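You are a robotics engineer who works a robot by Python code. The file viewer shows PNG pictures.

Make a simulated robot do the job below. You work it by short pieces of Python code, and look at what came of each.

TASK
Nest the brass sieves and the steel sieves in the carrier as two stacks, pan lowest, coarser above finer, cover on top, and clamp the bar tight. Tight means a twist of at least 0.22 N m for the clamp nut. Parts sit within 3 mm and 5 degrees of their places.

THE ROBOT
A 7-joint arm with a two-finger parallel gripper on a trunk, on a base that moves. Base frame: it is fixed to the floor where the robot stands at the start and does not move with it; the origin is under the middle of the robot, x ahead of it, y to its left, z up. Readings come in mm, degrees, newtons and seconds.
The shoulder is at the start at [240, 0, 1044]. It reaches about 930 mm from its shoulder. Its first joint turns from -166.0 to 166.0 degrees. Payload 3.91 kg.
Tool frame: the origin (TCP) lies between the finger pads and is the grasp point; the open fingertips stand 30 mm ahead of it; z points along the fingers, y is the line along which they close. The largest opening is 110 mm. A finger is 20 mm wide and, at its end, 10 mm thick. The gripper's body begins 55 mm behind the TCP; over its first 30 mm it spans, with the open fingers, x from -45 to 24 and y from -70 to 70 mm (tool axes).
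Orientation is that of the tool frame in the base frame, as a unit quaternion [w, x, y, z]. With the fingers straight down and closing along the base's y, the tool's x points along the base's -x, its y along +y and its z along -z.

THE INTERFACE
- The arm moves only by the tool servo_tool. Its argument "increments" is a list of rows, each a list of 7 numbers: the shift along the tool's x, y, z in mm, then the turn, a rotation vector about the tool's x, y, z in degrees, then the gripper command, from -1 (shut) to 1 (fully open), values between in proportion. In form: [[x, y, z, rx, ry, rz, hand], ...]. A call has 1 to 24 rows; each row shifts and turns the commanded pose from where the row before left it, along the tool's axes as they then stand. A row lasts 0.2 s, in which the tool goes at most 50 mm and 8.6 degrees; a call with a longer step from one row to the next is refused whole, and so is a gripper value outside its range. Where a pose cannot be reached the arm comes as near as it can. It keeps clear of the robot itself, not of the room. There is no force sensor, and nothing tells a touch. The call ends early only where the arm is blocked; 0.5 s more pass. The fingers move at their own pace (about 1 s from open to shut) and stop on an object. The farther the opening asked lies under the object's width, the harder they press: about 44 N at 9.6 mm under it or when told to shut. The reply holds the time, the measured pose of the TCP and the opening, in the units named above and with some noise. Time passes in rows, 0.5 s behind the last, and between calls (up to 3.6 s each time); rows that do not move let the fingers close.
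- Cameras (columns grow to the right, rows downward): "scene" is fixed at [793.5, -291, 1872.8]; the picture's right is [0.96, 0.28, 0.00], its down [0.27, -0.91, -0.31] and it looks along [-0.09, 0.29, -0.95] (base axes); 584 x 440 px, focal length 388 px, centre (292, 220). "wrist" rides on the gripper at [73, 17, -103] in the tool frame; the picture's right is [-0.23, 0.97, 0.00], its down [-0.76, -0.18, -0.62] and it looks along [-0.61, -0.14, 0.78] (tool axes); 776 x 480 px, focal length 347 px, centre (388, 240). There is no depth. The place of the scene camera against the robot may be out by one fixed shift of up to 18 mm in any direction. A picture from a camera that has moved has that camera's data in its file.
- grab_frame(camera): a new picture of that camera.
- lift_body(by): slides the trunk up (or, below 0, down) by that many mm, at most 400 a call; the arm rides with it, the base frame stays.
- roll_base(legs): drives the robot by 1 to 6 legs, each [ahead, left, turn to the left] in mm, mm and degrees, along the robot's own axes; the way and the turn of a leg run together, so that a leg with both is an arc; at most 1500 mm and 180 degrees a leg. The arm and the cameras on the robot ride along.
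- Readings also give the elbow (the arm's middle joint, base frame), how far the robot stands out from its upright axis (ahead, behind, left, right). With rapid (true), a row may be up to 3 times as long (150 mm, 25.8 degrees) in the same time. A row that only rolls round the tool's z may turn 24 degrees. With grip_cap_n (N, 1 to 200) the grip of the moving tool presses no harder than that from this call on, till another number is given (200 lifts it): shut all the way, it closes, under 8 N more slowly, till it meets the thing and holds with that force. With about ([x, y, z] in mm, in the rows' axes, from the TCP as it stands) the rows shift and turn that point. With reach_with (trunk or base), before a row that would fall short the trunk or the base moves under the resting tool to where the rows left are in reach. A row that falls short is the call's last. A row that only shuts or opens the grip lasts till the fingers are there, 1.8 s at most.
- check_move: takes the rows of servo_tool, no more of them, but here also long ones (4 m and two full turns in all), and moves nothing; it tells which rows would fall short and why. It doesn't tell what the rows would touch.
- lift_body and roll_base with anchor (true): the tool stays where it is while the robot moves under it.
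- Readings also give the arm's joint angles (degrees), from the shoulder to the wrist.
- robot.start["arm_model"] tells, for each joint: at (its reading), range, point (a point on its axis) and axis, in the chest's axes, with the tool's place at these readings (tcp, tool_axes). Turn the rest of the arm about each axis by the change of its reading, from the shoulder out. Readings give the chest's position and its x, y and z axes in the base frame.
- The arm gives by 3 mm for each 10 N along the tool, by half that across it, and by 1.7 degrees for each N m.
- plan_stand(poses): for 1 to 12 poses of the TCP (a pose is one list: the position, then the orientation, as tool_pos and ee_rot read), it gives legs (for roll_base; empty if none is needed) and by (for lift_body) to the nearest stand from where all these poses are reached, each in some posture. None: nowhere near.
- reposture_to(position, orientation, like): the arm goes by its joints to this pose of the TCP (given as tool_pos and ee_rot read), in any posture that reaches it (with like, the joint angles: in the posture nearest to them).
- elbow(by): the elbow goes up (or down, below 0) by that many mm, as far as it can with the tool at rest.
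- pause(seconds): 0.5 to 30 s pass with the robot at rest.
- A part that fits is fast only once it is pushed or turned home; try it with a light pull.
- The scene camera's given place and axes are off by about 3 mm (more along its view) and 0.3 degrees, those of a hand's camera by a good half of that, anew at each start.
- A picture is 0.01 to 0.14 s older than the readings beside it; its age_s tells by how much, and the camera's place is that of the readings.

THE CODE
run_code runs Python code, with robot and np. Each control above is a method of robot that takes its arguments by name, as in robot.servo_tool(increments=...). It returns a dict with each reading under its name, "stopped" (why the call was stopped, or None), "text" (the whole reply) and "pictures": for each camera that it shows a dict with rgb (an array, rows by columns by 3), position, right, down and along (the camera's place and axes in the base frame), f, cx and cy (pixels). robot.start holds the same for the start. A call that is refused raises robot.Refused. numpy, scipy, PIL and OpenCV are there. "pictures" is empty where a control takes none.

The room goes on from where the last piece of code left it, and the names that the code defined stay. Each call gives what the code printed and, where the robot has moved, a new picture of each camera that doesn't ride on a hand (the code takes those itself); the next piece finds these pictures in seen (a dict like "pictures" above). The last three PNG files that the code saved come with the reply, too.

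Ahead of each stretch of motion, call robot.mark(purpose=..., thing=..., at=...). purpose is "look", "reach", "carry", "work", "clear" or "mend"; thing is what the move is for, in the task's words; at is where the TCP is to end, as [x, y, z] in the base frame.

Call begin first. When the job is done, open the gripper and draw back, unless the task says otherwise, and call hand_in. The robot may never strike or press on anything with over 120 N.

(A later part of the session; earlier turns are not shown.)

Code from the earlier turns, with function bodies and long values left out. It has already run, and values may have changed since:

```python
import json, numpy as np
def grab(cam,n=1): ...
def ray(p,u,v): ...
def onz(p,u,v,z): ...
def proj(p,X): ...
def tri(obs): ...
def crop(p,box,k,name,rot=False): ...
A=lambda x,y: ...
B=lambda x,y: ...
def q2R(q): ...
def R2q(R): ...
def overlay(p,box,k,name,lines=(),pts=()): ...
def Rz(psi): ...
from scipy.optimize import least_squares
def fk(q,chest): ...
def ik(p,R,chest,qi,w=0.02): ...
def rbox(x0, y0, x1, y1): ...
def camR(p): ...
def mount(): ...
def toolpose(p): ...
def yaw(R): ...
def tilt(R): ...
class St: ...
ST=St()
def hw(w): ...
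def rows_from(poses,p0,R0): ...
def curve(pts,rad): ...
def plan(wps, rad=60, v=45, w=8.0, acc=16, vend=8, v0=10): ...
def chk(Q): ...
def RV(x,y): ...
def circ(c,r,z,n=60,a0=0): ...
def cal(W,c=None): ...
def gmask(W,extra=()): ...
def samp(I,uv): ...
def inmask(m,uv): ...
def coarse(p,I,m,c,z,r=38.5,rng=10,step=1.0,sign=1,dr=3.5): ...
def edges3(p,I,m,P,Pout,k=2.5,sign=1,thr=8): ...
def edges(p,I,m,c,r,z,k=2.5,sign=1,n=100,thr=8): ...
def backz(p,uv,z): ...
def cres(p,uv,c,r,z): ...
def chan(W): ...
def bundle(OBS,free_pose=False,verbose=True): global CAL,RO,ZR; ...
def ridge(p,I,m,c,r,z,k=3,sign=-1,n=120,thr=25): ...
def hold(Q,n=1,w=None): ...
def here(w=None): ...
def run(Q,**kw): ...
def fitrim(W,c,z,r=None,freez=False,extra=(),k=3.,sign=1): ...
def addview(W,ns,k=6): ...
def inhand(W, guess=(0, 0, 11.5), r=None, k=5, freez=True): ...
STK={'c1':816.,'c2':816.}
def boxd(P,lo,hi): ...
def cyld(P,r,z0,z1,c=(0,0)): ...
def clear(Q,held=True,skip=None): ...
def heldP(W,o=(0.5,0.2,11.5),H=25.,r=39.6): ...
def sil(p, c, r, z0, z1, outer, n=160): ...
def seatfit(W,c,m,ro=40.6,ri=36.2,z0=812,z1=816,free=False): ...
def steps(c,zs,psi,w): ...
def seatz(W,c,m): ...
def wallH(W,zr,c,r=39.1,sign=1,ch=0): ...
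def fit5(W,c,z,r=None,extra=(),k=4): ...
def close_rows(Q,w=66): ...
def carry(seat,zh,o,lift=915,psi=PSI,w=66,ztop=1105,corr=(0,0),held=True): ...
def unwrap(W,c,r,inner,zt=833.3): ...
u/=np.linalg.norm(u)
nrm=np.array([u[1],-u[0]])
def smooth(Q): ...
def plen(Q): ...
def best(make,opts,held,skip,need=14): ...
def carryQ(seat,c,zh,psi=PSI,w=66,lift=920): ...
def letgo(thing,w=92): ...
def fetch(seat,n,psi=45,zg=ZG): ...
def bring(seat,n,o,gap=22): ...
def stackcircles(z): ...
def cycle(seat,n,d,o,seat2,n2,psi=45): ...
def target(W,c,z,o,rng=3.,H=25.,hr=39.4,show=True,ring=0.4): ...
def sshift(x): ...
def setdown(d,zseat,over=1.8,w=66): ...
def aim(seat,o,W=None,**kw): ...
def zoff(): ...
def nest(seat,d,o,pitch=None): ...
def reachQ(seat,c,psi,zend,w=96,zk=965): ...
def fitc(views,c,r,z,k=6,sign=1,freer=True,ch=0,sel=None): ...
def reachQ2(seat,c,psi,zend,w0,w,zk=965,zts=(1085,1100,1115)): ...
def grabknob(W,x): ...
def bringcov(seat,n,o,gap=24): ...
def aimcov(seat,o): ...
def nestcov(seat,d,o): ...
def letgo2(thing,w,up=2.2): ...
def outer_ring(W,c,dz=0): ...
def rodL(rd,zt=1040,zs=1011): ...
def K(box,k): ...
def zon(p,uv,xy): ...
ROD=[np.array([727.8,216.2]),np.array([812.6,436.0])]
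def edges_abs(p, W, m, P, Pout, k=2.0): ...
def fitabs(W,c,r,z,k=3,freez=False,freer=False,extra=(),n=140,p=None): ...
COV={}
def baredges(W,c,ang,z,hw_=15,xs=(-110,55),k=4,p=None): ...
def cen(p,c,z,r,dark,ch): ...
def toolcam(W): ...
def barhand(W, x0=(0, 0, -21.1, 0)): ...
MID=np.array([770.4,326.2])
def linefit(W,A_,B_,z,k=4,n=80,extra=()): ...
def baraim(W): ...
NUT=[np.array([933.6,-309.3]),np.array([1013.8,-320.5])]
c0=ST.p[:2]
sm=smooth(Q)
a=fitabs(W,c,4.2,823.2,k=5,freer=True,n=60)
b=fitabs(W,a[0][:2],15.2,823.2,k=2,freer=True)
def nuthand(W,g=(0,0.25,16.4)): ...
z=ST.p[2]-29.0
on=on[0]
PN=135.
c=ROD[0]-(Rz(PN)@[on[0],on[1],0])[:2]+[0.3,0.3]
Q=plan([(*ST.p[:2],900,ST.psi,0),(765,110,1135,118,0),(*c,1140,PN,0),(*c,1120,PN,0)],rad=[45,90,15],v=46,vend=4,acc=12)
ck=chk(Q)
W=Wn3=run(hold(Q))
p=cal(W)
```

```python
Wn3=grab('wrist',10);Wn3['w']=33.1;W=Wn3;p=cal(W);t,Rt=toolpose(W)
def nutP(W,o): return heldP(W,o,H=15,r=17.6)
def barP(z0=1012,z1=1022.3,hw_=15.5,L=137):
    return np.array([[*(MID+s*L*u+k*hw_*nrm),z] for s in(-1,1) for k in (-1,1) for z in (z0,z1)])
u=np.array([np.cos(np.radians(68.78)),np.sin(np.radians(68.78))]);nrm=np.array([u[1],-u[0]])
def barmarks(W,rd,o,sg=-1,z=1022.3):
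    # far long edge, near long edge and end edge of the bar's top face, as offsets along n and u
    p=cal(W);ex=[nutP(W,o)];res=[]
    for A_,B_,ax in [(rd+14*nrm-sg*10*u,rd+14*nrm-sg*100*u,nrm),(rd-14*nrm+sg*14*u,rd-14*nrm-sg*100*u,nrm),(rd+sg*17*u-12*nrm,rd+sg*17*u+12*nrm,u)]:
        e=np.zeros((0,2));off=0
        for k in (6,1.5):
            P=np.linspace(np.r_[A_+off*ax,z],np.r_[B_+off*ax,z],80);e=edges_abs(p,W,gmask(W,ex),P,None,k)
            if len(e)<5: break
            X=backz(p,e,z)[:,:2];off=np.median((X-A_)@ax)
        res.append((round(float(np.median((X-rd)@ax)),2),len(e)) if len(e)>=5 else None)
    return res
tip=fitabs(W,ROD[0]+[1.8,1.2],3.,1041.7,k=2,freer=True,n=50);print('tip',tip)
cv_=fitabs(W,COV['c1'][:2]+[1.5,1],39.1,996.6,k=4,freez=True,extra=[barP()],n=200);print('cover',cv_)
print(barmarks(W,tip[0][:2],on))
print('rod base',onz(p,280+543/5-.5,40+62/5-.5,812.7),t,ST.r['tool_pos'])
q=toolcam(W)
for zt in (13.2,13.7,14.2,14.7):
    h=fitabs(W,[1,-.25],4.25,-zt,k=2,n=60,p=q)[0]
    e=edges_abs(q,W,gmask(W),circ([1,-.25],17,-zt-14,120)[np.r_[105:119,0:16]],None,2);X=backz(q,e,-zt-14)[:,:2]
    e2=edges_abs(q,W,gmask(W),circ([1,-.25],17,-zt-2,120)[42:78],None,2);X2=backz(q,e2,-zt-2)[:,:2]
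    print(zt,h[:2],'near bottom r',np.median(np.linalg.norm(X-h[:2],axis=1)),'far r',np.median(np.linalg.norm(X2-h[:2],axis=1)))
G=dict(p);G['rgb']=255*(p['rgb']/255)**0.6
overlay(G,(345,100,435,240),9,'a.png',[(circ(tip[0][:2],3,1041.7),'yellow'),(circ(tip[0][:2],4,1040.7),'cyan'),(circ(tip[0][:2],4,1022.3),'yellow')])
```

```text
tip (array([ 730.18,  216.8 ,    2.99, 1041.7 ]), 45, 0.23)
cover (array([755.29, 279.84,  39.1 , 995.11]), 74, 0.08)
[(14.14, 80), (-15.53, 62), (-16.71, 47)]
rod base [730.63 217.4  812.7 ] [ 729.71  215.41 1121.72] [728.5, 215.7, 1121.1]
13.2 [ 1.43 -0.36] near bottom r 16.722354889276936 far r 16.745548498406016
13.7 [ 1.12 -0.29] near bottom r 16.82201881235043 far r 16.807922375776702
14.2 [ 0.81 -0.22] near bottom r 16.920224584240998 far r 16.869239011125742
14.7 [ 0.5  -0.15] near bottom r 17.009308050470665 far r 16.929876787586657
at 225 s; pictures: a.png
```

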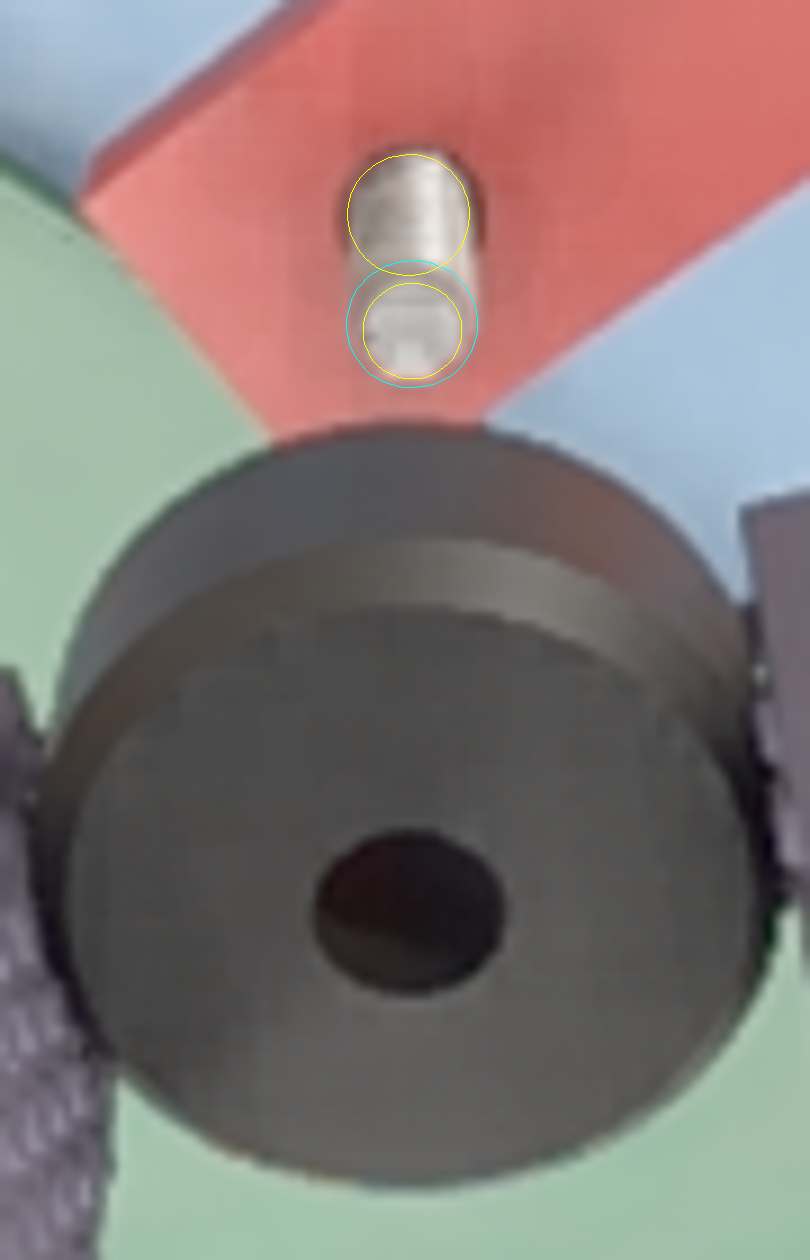

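```python
on=np.array([1.0,0.26,13.9])
def barframe(W,c,sg,o,z=1022.3,ang=68.6,show=None,k0=5):
    # pose of the bar's end: centre of its hole, height of its top, direction
    p=cal(W);m=gmask(W,[nutP(W,o)]);x=np.r_[c,z,ang]
    def lines(y):
        a=np.radians(y[3]);uu=np.array([np.cos(a),np.sin(a),0]);nn=np.array([uu[1],-uu[0],0]);C=y[:3];dn=np.array([0,0,-10.]);v=p['position']-C;L=[]
        for k in (1,-1):
            low=dn if k*(v@nn)>14 else 0*dn
            L.append((C+k*14*nn+sg*15*uu+low,C+k*14*nn-sg*90*uu+low))
        low=dn if sg*(v@uu)>17 else 0*dn
        L.append((C+sg*17*uu-12*nn+low,C+sg*17*uu+12*nn+low));return L
    for it in range(4):
        E=[edges_abs(p,W,m,np.linspace(a,b,90),None,k0 if it==0 else 2) for a,b in lines(x)]
        def f(y):
            r=[]
            for e,(a,b) in zip(E,lines(y)):
                a,b=proj(p,np.array([a,b]));n=np.array([b[1]-a[1],a[0]-b[0]]);r.append((e-a)@n/np.linalg.norm(n))
            return np.concatenate(r+[[(y[2]-z)*0.3]])
        s=least_squares(f,x,loss='cauchy',f_scale=.3);x=s.x
    if show: overlay(p,(280,40,560,280),4.5,show,[(np.array(l),'yellow') for l in lines(x)])
    return x,[len(e) for e in E],round(float(np.median(np.abs(s.fun))),2)
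bf=barframe(W,[730.4,216.7],-1,on);print(bf)
tp=fitabs(W,tip[0][:2],3.,bf[0][2]+19.4,k=2,freer=True,n=50);print(tp);TO1=tp[0][:2]-bf[0][:2];print('stud in bar frame',TO1)
def nutaim(W,c,sg,o,TO):
    t,Rt=toolpose(W);bf=barframe(W,c,sg,o,show='a.png');nb=t+Rt@(o+[0,0,24])
    d=bf[0][:2]+TO-nb[:2];gap=nb[2]-bf[0][2]
    print('bar',bf,'d',d,'nut bottom over bar',round(gap,2),'yaw vs bar',round(yaw(Rt)-bf[0][3],2));return d,gap
d,gap=nutaim(W,[730.4,216.7],-1,on,TO1)
assert np.linalg.norm(d-[1.2,.15])<1.0
c=ST.p[:2]+d;z=ST.p[2]-(gap-19.4-3.5)
W=Wn4=run(hold(plan([(*c,z+15,PN,0),(*c,z,PN,0)],rad=10,vend=3,acc=8)))
t,Rt=toolpose(W);d,gap=nutaim(W,(t+Rt@on)[:2],-1,on,TO1)
```

```text
(array([ 731.26,  215.34, 1017.98,   68.61]), [76, 79, 53], 0.08)
(array([ 731.48,  216.06,    3.47, 1037.38]), 46, 0.43)
stud in bar frame [0.21 0.73]
bar (array([ 731.26,  215.34, 1017.98,   68.61]), [76, 79, 53], 0.08) d [ 2.12 -0.4 ] nut bottom over bar 65.85 yaw vs bar 66.35
Traceback (most recent call last):
  File "code77", line 30, in <module>
    assert np.linalg.norm(d-[1.2,.15])<1.0
           ^^^^^^^^^^^^^^^^^^^^^^^^^^^^^^^
AssertionError
at 225 s; pictures: a.png
```

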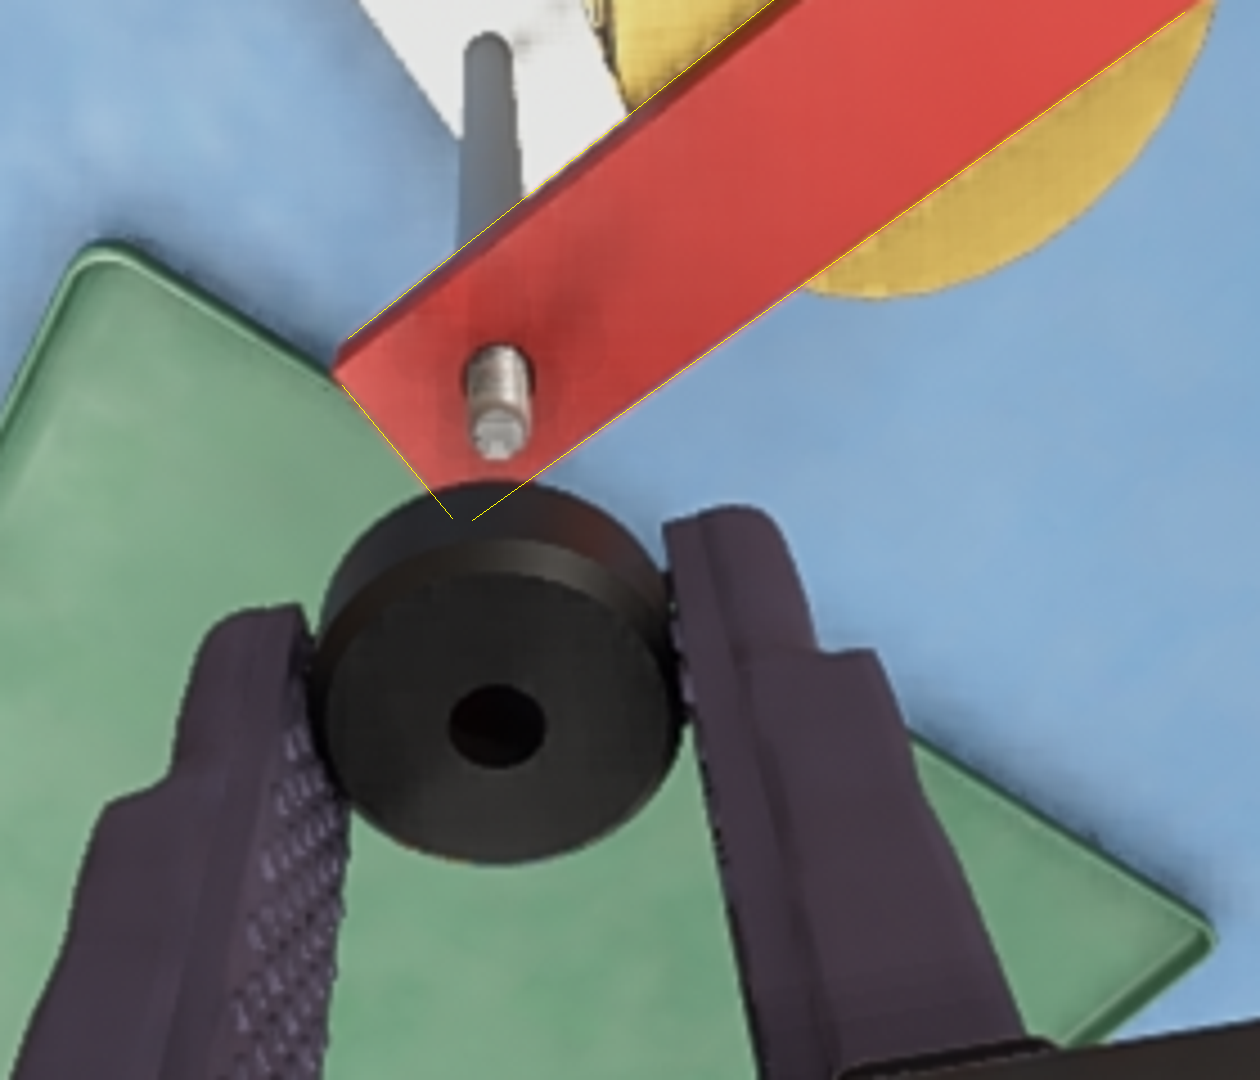

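```python
def barframe(W,c,sg,o,z,ang=68.6,show=None,k0=5):
    p=cal(W);m=gmask(W,[nutP(W,o)]);x=np.r_[c,13.85,ang]
    def lines(y):
        a=np.radians(y[3]);uu=np.array([np.cos(a),np.sin(a),0]);nn=np.array([uu[1],-uu[0],0]);C=np.r_[y[:2],z];dn=np.array([0,0,-10.]);v=p['position']-C;L=[]
        for k in (1,-1):
            low=dn if k*(v@nn)>14 else 0*dn
            L.append((C+k*y[2]*nn+sg*15*uu+low,C+k*y[2]*nn-sg*90*uu+low))
        low=dn if sg*(v@uu)>17 else 0*dn
        L.append((C+sg*17*uu-12*nn+low,C+sg*17*uu+12*nn+low));return L
    for it in range(4):
        E=[edges_abs(p,W,m,np.linspace(a,b,90),None,k0 if it==0 else 2) for a,b in lines(x)]
        def f(y):
            r=[]
            for e,(a,b) in zip(E,lines(y)):
                a,b=proj(p,np.array([a,b]));n=np.array([b[1]-a[1],a[0]-b[0]]);r.append((e-a)@n/np.linalg.norm(n))
            return np.concatenate(r+[[(y[2]-13.85)*2]])
        s=least_squares(f,x,loss='cauchy',f_scale=.3);x=s.x
    if show: overlay(p,(280,40,560,280),4.5,show,[(np.array(l),'yellow') for l in lines(x)])
    return x,[len(e) for e in E],round(float(np.median(np.abs(s.fun))),2)
def dzest(W,k,shift):
    cv_=fitabs(W,COV[k][:2]+shift,39.1,996.,k=5,freez=True,extra=[barP()],n=200);t,_=toolpose(W)
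    dz2=t[2]-(ST.p[2]+2.8);print('cover',cv_,'dz',round(cv_[0][2+1]-996.6,2),round(dz2,2))
    return (cv_[0][3]-996.6+dz2)/2 if cv_[1]>30 and cv_[2]<0.25 and abs(cv_[0][3]-996.6-dz2)<2.5 else dz2
def nutaim(W,c,sg,o,TO,dz):
    t,Rt=toolpose(W);bf=barframe(W,c,sg,o,1022.3+dz,show='a.png');nb=t+Rt@(o+[0,0,24])
    d=bf[0][:2]+TO-nb[:2];gap=nb[2]-1022.3-dz
    print('bar',bf,'d',d,'nut bottom over bar',round(gap,2),'yaw vs bar',round(yaw(Rt)-bf[0][3],2));return d,gap
dz=dzest(W,'c1',[3,0.5]);bf=barframe(W,[730.4,216.7],-1,on,1022.3+dz)
tp=fitabs(W,tip[0][:2]+[.4,-.3],3.,1041.7+dz,k=1.5,n=50);print(tp);TO1=tp[0][:2]-bf[0][:2];print('stud in bar frame',TO1)
d,gap=nutaim(W,[730.4,216.7],-1,on,TO1,dz)
assert np.linalg.norm(d-[1.2,.15])<0.7
c=ST.p[:2]+d;z=ST.p[2]-(gap-19.4-3.5)
W=Wn4=run(hold(plan([(*c,z+15,PN,0),(*c,z,PN,0)],rad=10,vend=3,acc=8)))
t,Rt=toolpose(W);dz=dzest(W,'c1',(t+Rt@on)[:2]-ROD[0]+[1,0]);d,gap=nutaim(W,(t+Rt@on)[:2],-1,on,TO1,dz)
```

```text
cover (array([755.29, 279.84,  39.1 , 995.11]), 74, 0.08) dz -1.49 -1.08
(array([ 730.47,  216.36,    3.  , 1040.42]), 45, 0.23)
stud in bar frame [-0.28 -0.13]
bar (array([730.75, 216.49,  13.78,  68.61]), [76, 79, 53], 0.08) d [ 1.11 -0.1 ] nut bottom over bar 62.81 yaw vs bar 66.35
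cmd [ 729.85  215.36 1080.09] 135.0 is [ 730.39  214.85 1080.84] 134.86 tilt [ 0.18 -0.21] w 33.1 q [-101.6, 107.6, 78.6, 118.4, 69.4, 91.1, -153.8] elbow [376.5, 302.8, 1263.0] chest z 1148.9 t 226.3
cover (array([754.16, 279.29,  39.1 , 995.58]), 71, 0.11) dz -1.02 -2.05
bar (array([729.68, 215.92,  13.87,  68.62]), [52, 78, 13], 0.07) d [-0.61 -0.07] nut bottom over bar 22.18 yaw vs bar 66.25
at 226 s; pictures: scene, a.png
```

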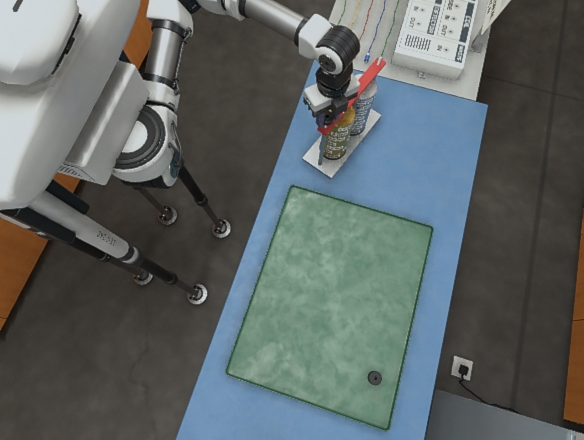

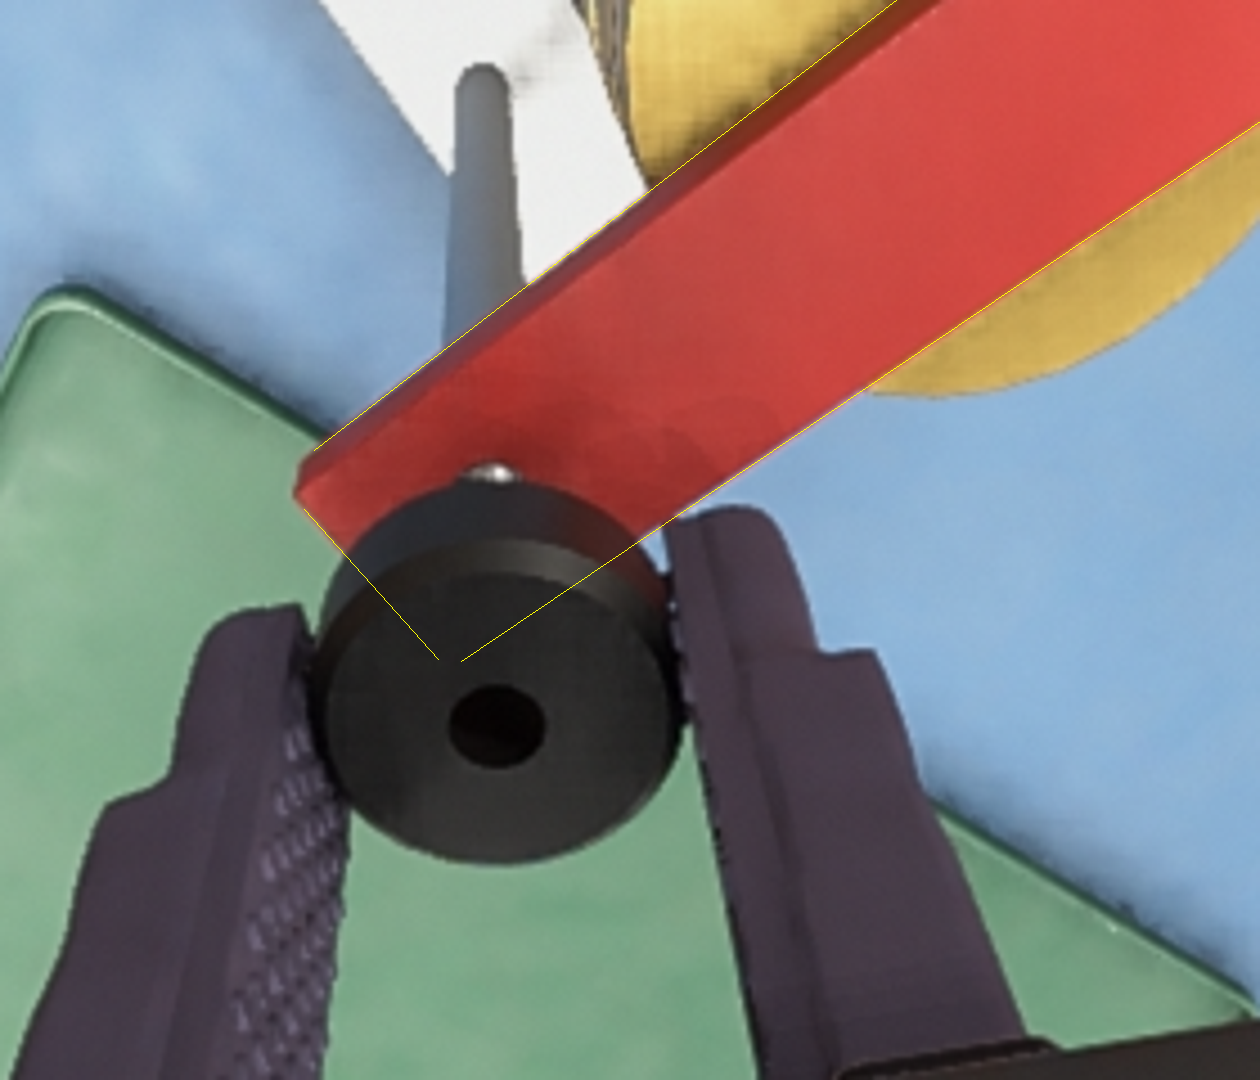

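```python
def nutstate(W,k,sg,o,TO):
    t,Rt=toolpose(W);o2=nuthand(W,o)[0];dz=dzest(W,k,(t+Rt@o)[:2]-ROD[0 if k=='c1' else 1]+[1,0]);print('in hand',o2,'reading',ST.r['tool_pos'],'z over cmd',round(zoff(),2))
    return nutaim(W,(t+Rt@o)[:2],sg,o,TO,dz)
c=ST.p[:2]+[-0.6,-0.05];z=ST.p[2]
W=Wn5=run(steps(c,[z-1.5,z-3.5,z-6,z-8,z-8],PN,0));nutstate(W,'c1',-1,on,TO1)
```

```text
cmd [ 729.25  215.31 1072.09] 135.0 is [ 728.79  214.48 1073.39] 134.82 tilt [ 0.16 -0.24] w 33.1 q [-101.7, 107.2, 79.4, 119.1, 70.1, 90.4, -154.0] elbow [378.1, 301.7, 1263.8] chest z 1148.8 t 227.3
cover (array([753.63, 279.16,  39.1 , 995.21]), 70, 0.08) dz -1.39 -1.5
in hand [ 0.81  0.24 14.31] reading [729.1, 215.3, 1072.9] z over cmd 1.05
bar (array([902.8 , 658.93,  13.85,  68.58]), [0, 0, 0], 0.0) d [174.09 443.32] nut bottom over bar 14.64 yaw vs bar 66.24
at 227 s; pictures: scene, a.png
```

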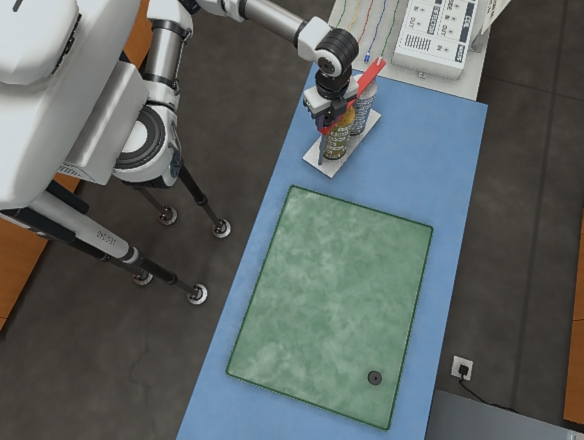

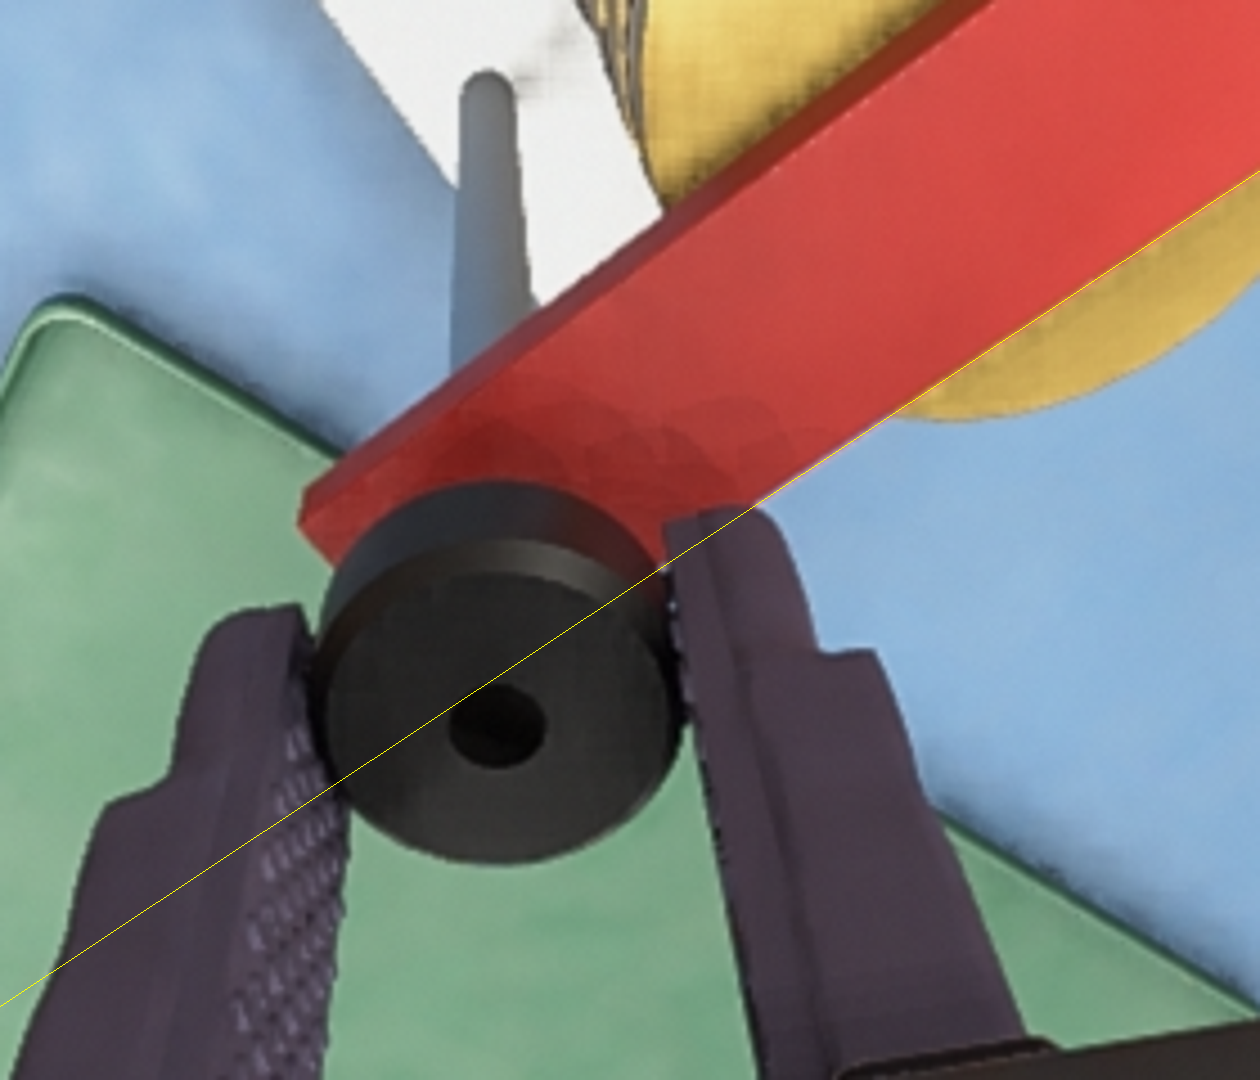

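```python
def nutstate(W,k,o):
    t,Rt=toolpose(W);o2=nuthand(W,o)[0]
    cv_=fitabs(W,COV[k][:2]+[2,0],39.1,995.5,k=6,freez=True,extra=[barP()],n=200);zc=cv_[0][3]
    print('in hand',o2,'reading z',ST.r['tool_pos'][2],'z over cmd',round(zoff(),2),'| cover',cv_,'nut top over cover',round(t[2]-o2[2]-zc,2),'| yaw lag',round(((yaw(Rt)-ST.psi+180)%360)-180,2),round(((yaw(q2R(ST.r['ee_rot']))-ST.psi+180)%360)-180,2))
nutstate(W,'c1',on)
c=ST.p[:2];z=ST.p[2]
W=Wn6=run(steps(c,[z-2,z-4,z-6,z-6],PN,0));nutstate(W,'c1',on)
```

```text
in hand [ 0.81  0.24 14.31] reading z 1072.9 z over cmd 1.05 | cover (array([753.63, 279.16,  39.1 , 995.21]), 70, 0.08) nut top over cover 63.87 | yaw lag -0.18 -0.28
cmd [ 729.25  215.31 1066.09] 135.0 is [ 729.72  214.91 1067.51] 134.94 tilt [ 0.13 -0.23] w 33.1 q [-101.6, 105.8, 79.9, 119.5, 71.5, 90.5, -154.5] elbow [378.2, 302.4, 1257.5] chest z 1151.3 t 228.2
in hand [ 0.81  0.26 14.32] reading z 1066.3 z over cmd 0.82 | cover (array([754.5 , 279.46,  39.1 , 995.35]), 71, 0.1) nut top over cover 57.84 | yaw lag -0.06 -0.28
at 228 s; pictures: scene
```

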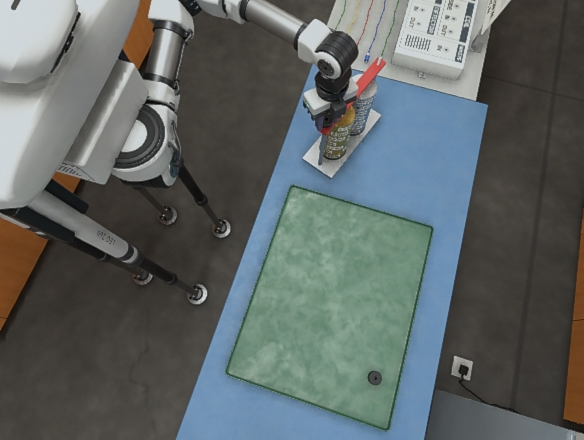

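```python
c=ST.p[:2];z=ST.p[2]
W=Wn7=run(steps(c,[z-2.5,z-5,z-7,z-7],PN,0));nutstate(W,'c1',on)
G=dict(W);G['rgb']=255*(W['rgb']/255)**0.6;crop(G,(300,100,480,280),6,'a.png')
```

```text
cmd [ 729.25  215.31 1059.09] 135.0 is [ 730.35  215.32 1061.53] 135.02 tilt [ 0.28 -0.2 ] w 33.1 q [-101.5, 105.5, 80.6, 119.7, 72.2, 90.0, -154.6] elbow [377.9, 305.6, 1255.1] chest z 1151.5 t 229.1
in hand [ 0.71  0.27 14.66] reading z 1060.6 z over cmd 1.98 | cover (array([754.65, 279.88,  39.1 , 996.01]), 70, 0.11) nut top over cover 50.87 | yaw lag 0.02 -0.03
at 229 s; pictures: scene, a.png
```

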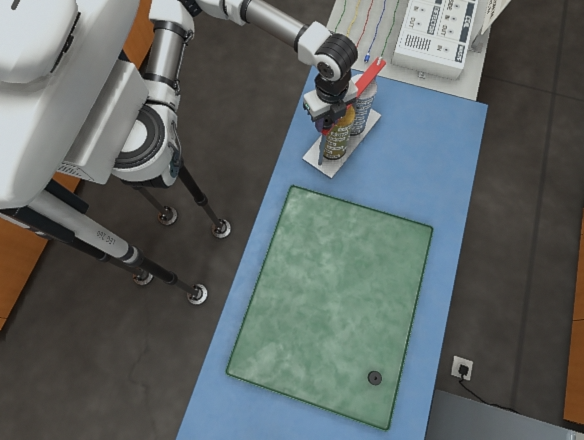

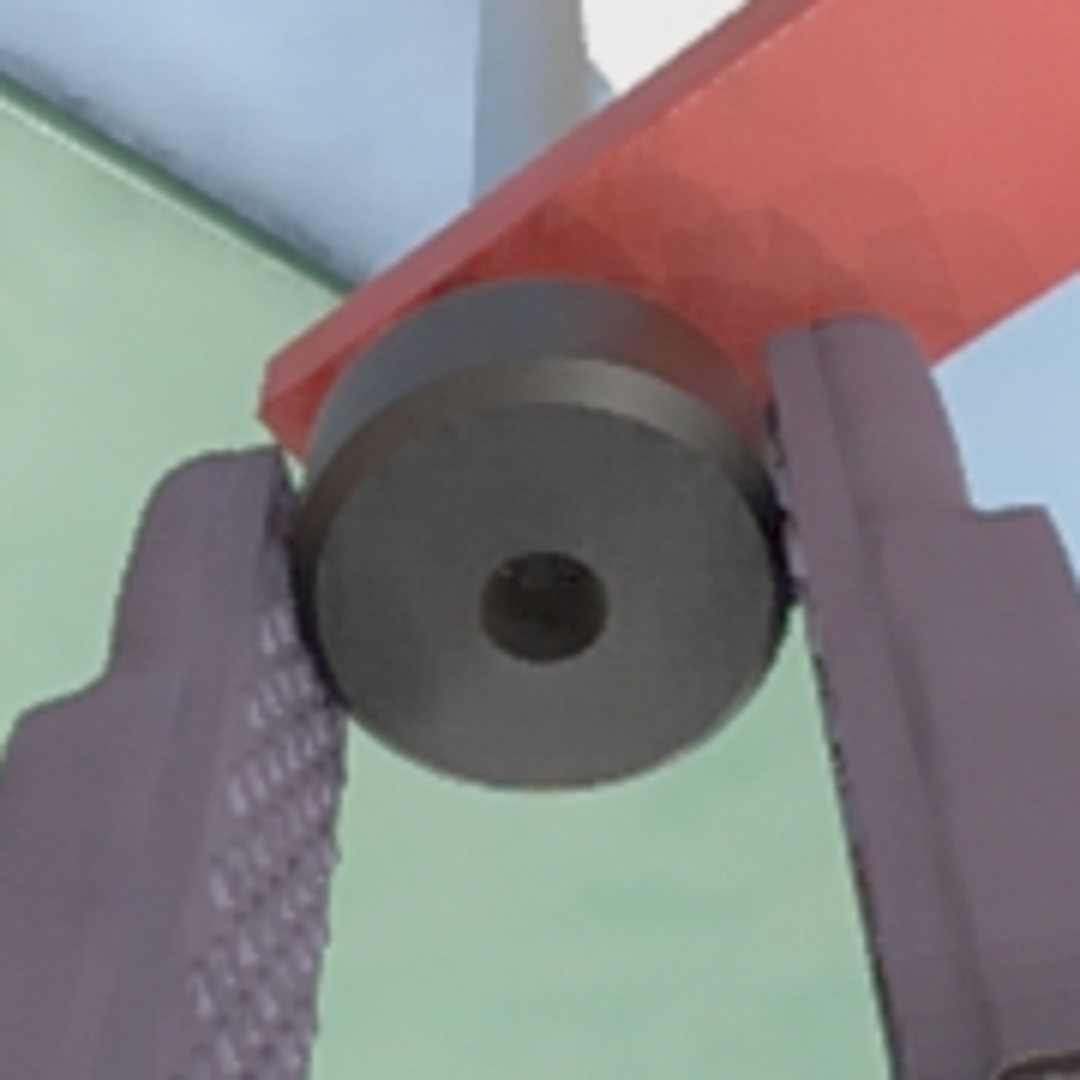

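```python
c=ST.p[:2];z=ST.p[2]
W=Wn8=run(steps(c,[z-1.5,z-3,z-3],PN,0));nutstate(W,'c1',on)
```

```text
cmd [ 729.25  215.31 1056.09] 135.0 is [ 730.32  215.24 1061.45] 135.01 tilt [ 0.29 -0.24] w 33.1 q [-101.5, 105.5, 80.7, 119.8, 72.2, 90.0, -154.6] elbow [377.9, 305.6, 1255.1] chest z 1151.6 t 229.8
in hand [ 0.69  0.29 14.66] reading z 1060.6 z over cmd 4.94 | cover (array([754.66, 279.8 ,  39.1 , 995.99]), 71, 0.1) nut top over cover 50.8 | yaw lag 0.01 -0.03
at 230 s; pictures: scene
```

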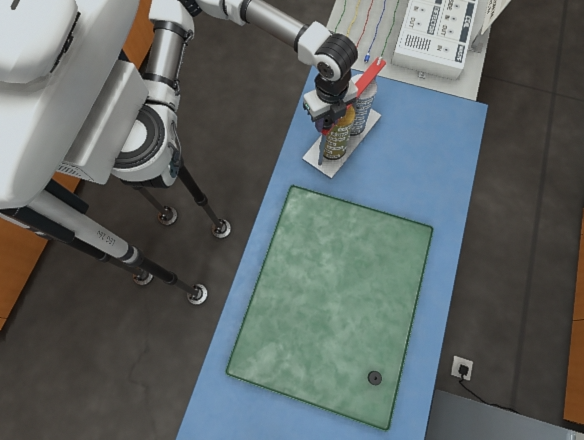

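```python
def roll(angles,o,w=0,**kw):
    ab=np.array([o[0],o[1],0.]);axis=ST.p+ST.R@ab;h=float(np.clip(hw(w),-1,1))
    r=robot.servo_tool(increments=[[0,0,0,0,0,float(a),h] for a in angles],about=[float(x) for x in ab],**kw)
    ST.psi-=sum(angles);ST.R=Rz(ST.psi);ST.p=axis-ST.R@ab;ST.h=h;ST.r=r
    if r['stopped']: print('STOPPED',r['stopped'],r['text'])
    W=grab('wrist',3);W['w']=r['width'];ST.W=W;t,Rt=toolpose(W);ST.t=t;ST.Rt=Rt
    print('cmd',ST.p,round(ST.psi,2),'is',t,round(yaw(Rt),2),'tilt',tilt(Rt),'w',r['width'],'q',r['joint angles'],'t',r['t'])
    return W
robot.mark(purpose='work',thing='clamp nut',at=[float(ST.t[0]),float(ST.t[1]),1060])
on=np.array([0.85,0.26,14.3])
W=Wn9=roll([10,20,20,20,20,20,8,2,0],on);nutstate(W,'c1',on)
G=dict(W);G['rgb']=255*(W['rgb']/255)**0.7;crop(G,(0,0,776,330),2,'a.png')
```

```text
cmd [ 727.95  216.12 1056.09] 15.0 is [ 726.66  215.12 1061.47] 15.24 tilt [-0.14 -0.11] w 33.1 q [-100.1, 97.4, 76.1, 119.7, 76.4, 98.2, -36.8] t 231.8
in hand [ 1.19  0.35 13.62] reading z 1061.4 z over cmd 5.34 | cover (array([751.98, 278.62,  39.1 , 995.89]), 82, 0.18) nut top over cover 51.96 | yaw lag 0.24 0.17
at 232 s; pictures: scene, a.png
```

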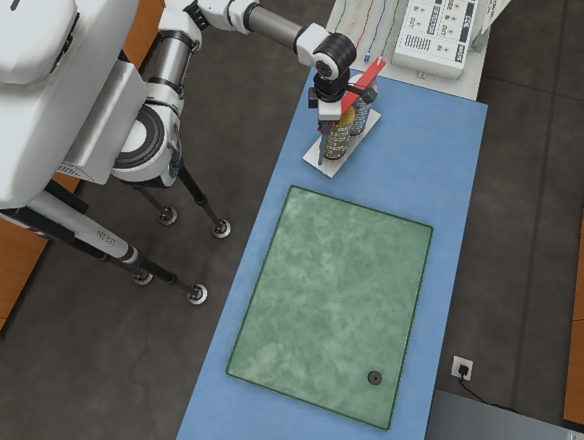

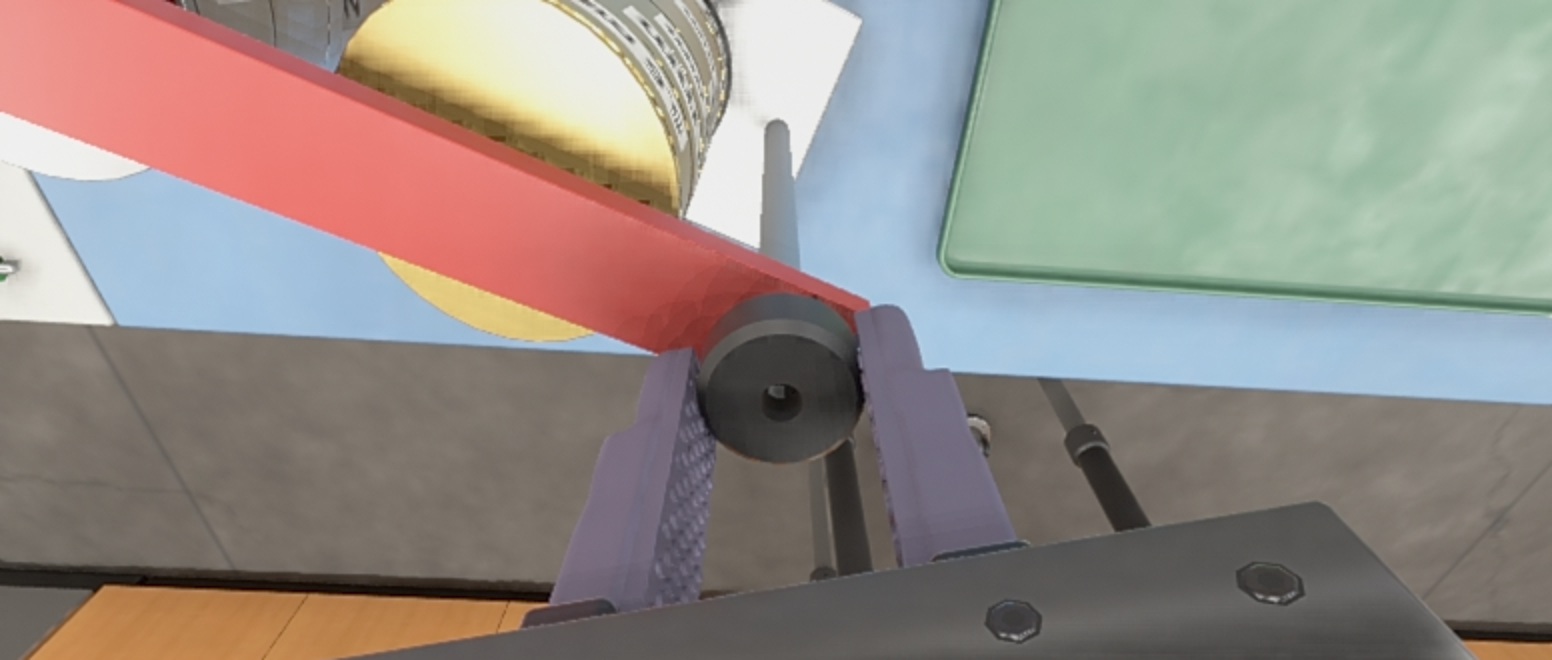

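```python
def lag(): return ((yaw(ST.Rt)-ST.psi+180)%360)-180
W=Wn10=roll([10,20,20,20,20,20,8,2,0],on);nutstate(W,'c1',on);print(ST.r['elbow'])
if lag()<0.6:
    W=Wn11=roll([10,20,20,15,8,2,0],on);nutstate(W,'c1',on);print(ST.r['text'])
G=dict(W);G['rgb']=255*(W['rgb']/255)**0.7;crop(G,(0,0,776,330),2,'a.png')
```

```text
cmd [ 729.31  216.85 1056.09] -105.0 is [ 727.85  219.88 1060.17] -104.71 tilt [0.17 0.05] w 33.1 q [-99.9, 97.5, 76.3, 119.4, 76.9, 98.2, 83.4] t 233.6
numpy/_core/fromnumeric.py:3860: RuntimeWarning: Mean of empty slice.
  return _methods._mean(a, axis=axis, dtype=dtype,
numpy/_core/_methods.py:144: RuntimeWarning: invalid value encountered in scalar divide
  ret = ret.dtype.type(ret / rcount)
in hand [ 0.61  0.24 14.58] reading z 1060.5 z over cmd 4.24 | cover (array([753.42, 279.61,  39.1 , 995.81]), 0, nan) nut top over cover 49.78 | yaw lag 0.29 0.05
[385.9, 315.9, 1206.8]
cmd [ 729.69  215.83 1056.09] -180.0 is [ 729.58  216.57 1060.38] -179.55 tilt [ 0.11 -0.47] w 33.1 q [-99.1, 94.4, 74.3, 119.5, 78.5, 100.9, 157.3] t 235.1
in hand [ 0.19  0.17 15.08] reading z 1061.0 z over cmd 4.6 | cover (array([754.05, 280.27,  39.1 , 996.58]), 82, 0.13) nut top over cover 48.71 | yaw lag 0.45 0.34
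t: 235.1
tool_pos: [729.7, 217.5, 1061.0]
ee_rot: [0.004, -0.003, 1.0, 0.001]
width: 33.1
joint angles: [-99.1, 94.4, 74.3, 119.5, 78.5, 100.9, 157.3]
elbow: [390.2, 319.7, 1187.8]
joints allow a turn about the tool's z of: [10.0, -170.0]
trunk travel left (down, up): [-666.0, 17.0]
robot x, y, heading: [173.5, -37.8, -0.1]
stands out: [603.0, 340.0, 425.0, 340.0]
chest position: [313.8, -40.0, 1149.2]
chest axes: [[1.0, -0.0024, 0.0003], [0.0024, 1.0, -0.0001], [-0.0003, 0.0001, 1.0]]
at 235 s; pictures: scene, a.png
```

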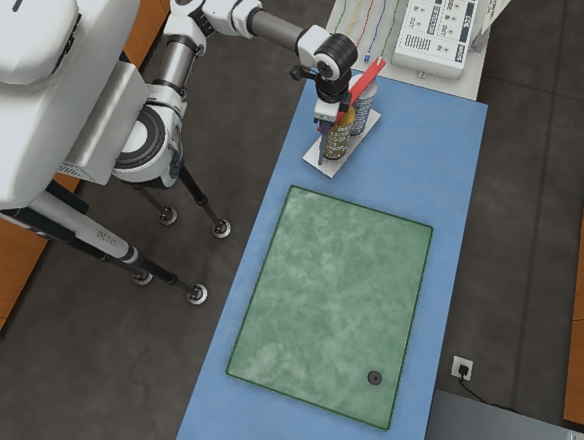

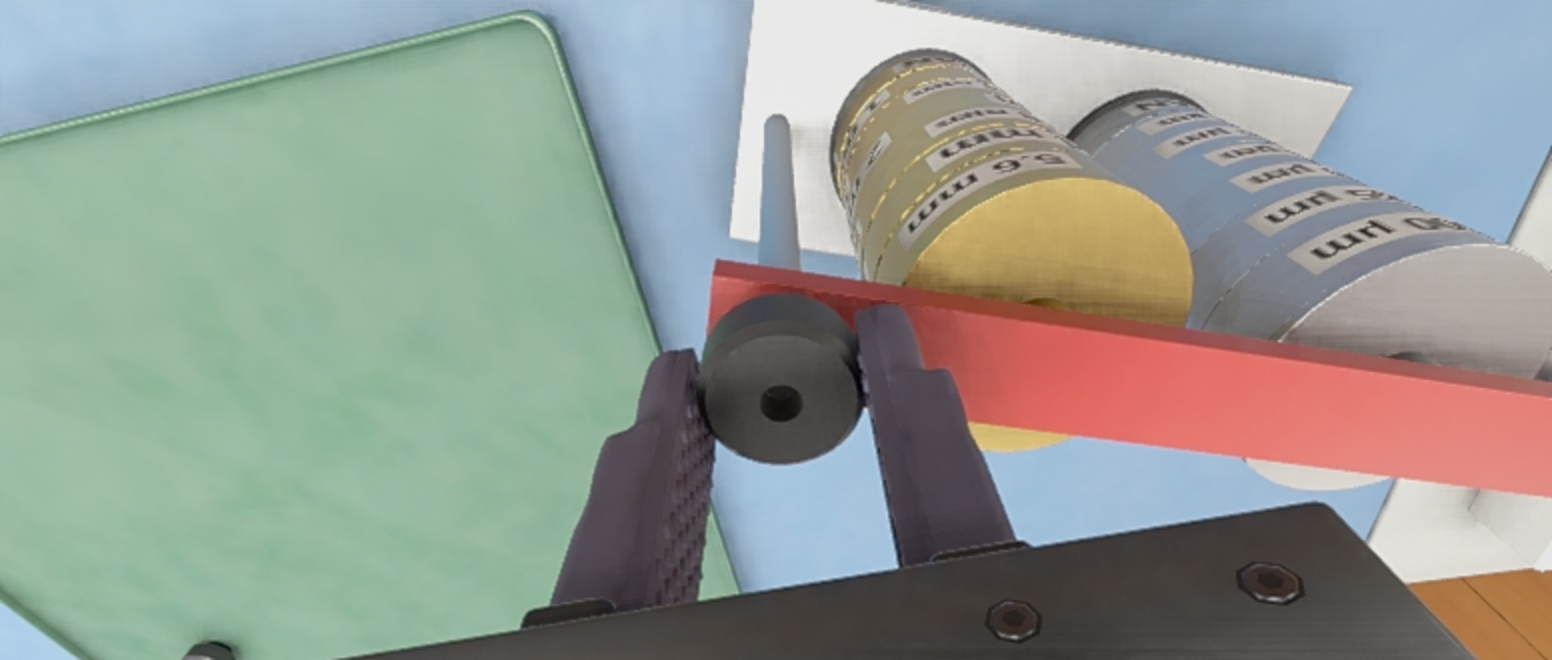

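```python
def regrip(back,o,up=3.0,w=46):
    ab=np.array([o[0],o[1],0.]);axis=ST.p+ST.R@ab+[0,0,up];h=float(hw(w))
    n=int(np.ceil((back-20)/23.5));ang=[12]+[(back-20)/n]*n+[8]
    rows=([[0,0,-up,0,0,0,ST.h]] if up else [])+[[0,0,0,0,0,0,h]]+[[0,0,0,0,0,-float(a),h] for a in ang]+[[0,0,0,0,0,0,h]]
    r=robot.servo_tool(increments=rows,about=[float(x) for x in ab])
    ST.psi+=back;ST.R=Rz(ST.psi);ST.p=axis-ST.R@ab;ST.h=h;ST.r=r
    if r['stopped']: print('STOPPED',r['stopped'],r['text'])
    W=grab('wrist',3);W['w']=r['width'];ST.W=W;t,Rt=toolpose(W);ST.t=t;ST.Rt=Rt
    print('cmd',ST.p,round(ST.psi,2),'is',t,round(yaw(Rt),2),'w',r['width'],'q',r['joint angles'],'t',r['t']);return W
W=Wn12=regrip(310,on);nutstate(W,'c1',on)
o2=nuthand(W,on)[0]
G=dict(W);G['rgb']=255*(W['rgb']/255)**0.6;crop(G,(300,100,480,280),6,'a.png')
```

```text
cmd [ 729.18  215.27 1059.09] 130.0 is [ 728.75  214.34 1059.9 ] 130.01 w 46.0 q [-102.2, 109.1, 82.4, 119.9, 70.0, 86.7, -148.6] t 239.4
in hand [ 0.58  0.91 13.51] reading z 1058.8 z over cmd 0.26 | cover (array([753.69, 279.03,  39.1 , 996.43]), 69, 0.12) nut top over cover 49.95 | yaw lag 0.01 -0.05
at 239 s; pictures: scene, a.png
```

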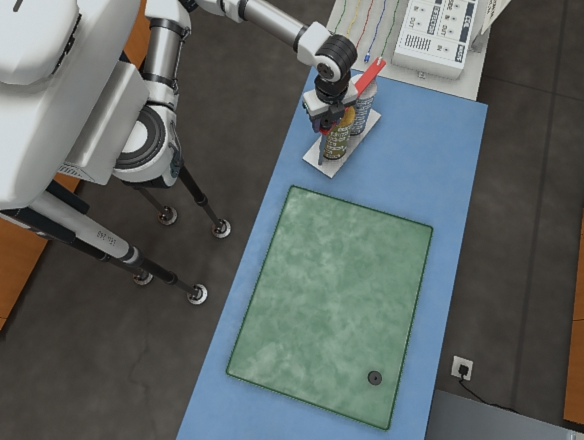

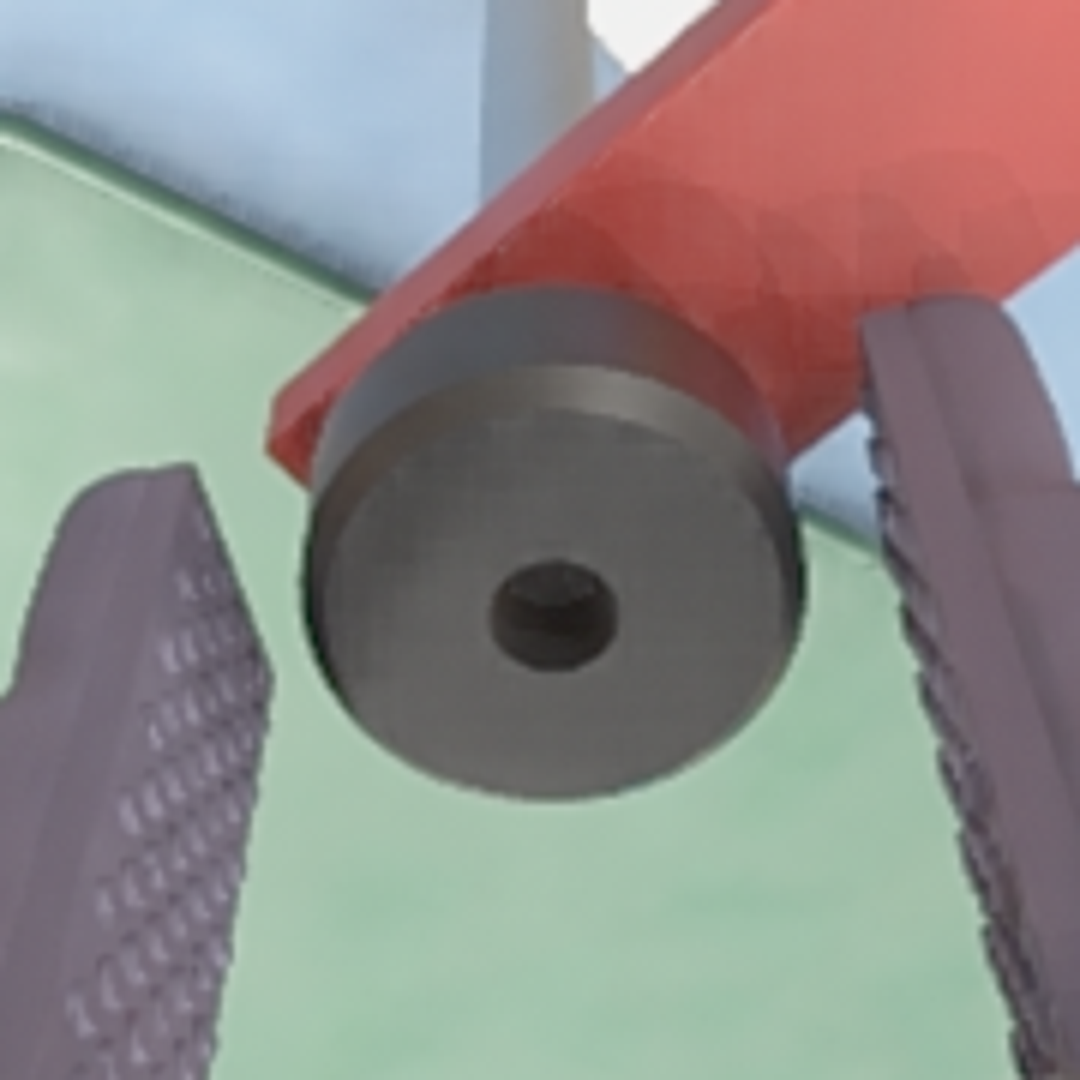

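```python
W=run(here(0));o2=nuthand(W,on)[0];print(o2);on=np.array([o2[0],0.26,o2[2]])
tot=0
while tot<290:
    W=roll([10,16,10,4,0],on);tot+=40;print(tot,'lag',round(lag(),2),round(((yaw(q2R(ST.r['ee_rot']))-ST.psi+180)%360)-180,2))
    if lag()>0.8: break
nutstate(W,'c1',on)
G=dict(W);G['rgb']=255*(W['rgb']/255)**0.7;crop(G,(0,0,776,330),2,'a.png')
```

```text
cmd [ 729.18  215.27 1059.09] 130.0 is [ 729.63  215.79 1060.85] 129.99 tilt [ 0.22 -0.19] w 32.3 q [-102.1, 109.1, 82.4, 119.8, 70.0, 86.6, -148.6] elbow [378.9, 297.3, 1271.1] chest z 1148.9 t 240.5
[ 0.99  0.3  13.59]
cmd [ 728.49  215.21 1059.09] 90.0 is [ 729.    215.22 1059.26] 89.73 tilt [-0.04 -0.3 ] w 32.3 q [-101.6, 104.6, 80.0, 119.9, 72.4, 90.9, -109.6] t 241.7
40 lag -0.27 -0.32
cmd [ 727.91  215.61 1059.09] 50.0 is [ 726.62  215.37 1059.64] 49.95 tilt [-0.14  0.03] w 32.3 q [-100.7, 99.7, 77.6, 119.9, 75.1, 95.6, -71.0] t 242.9
80 lag -0.05 -0.1
cmd [ 727.73  216.28 1059.09] 10.0 is [ 726.21  215.68 1058.78] 9.85 tilt [-0.29  0.  ] w 32.3 q [-100.4, 97.7, 76.7, 119.8, 76.3, 97.6, -31.2] t 244.1
120 lag -0.15 -0.25
cmd [ 728.02  216.91 1059.09] -30.0 is [ 726.65  218.3  1058.92] -29.76 tilt [-0.24  0.24] w 32.3 q [-100.2, 97.8, 76.5, 119.5, 76.2, 98.0, 8.5] t 245.1
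160 lag 0.24 0.09
cmd [ 728.65  217.21 1059.09] -70.0 is [ 727.94  219.78 1058.74] -69.9 tilt [-0.02  0.34] w 32.3 q [-100.1, 97.9, 76.5, 119.3, 76.3, 98.1, 48.7] t 246.3
200 lag 0.1 0.11
cmd [ 729.33  217.03 1059.09] -110.0 is [ 728.73  219.29 1057.89] -110.1 tilt [0.09 0.15] w 32.3 q [-99.9, 97.5, 76.6, 119.4, 76.9, 98.0, 88.7] t 247.4
240 lag -0.1 -0.2
cmd [ 729.73  216.46 1059.09] -150.0 is [ 731.88  218.11 1058.95] -150.08 tilt [0.15 0.09] w 32.3 q [-99.7, 97.5, 76.4, 119.3, 76.9, 98.1, 128.4] t 248.4
280 lag -0.08 -0.09
cmd [ 729.67  215.77 1059.09] -190.0 is [ 730.03  217.13 1058.86] 169.87 tilt [ 0.16 -0.11] w 32.3 q [-98.9, 94.0, 74.3, 119.6, 78.8, 101.5, 167.6] t 250.1
320 lag -0.13 -0.21
in hand [ 0.92  0.26 13.72] reading z 1058.8 z over cmd -0.26 | cover (array([753.71, 281.19,  39.1 , 996.77]), 98, 0.13) nut top over cover 48.38 | yaw lag -0.13 -0.21
at 250 s; pictures: scene, a.png
```

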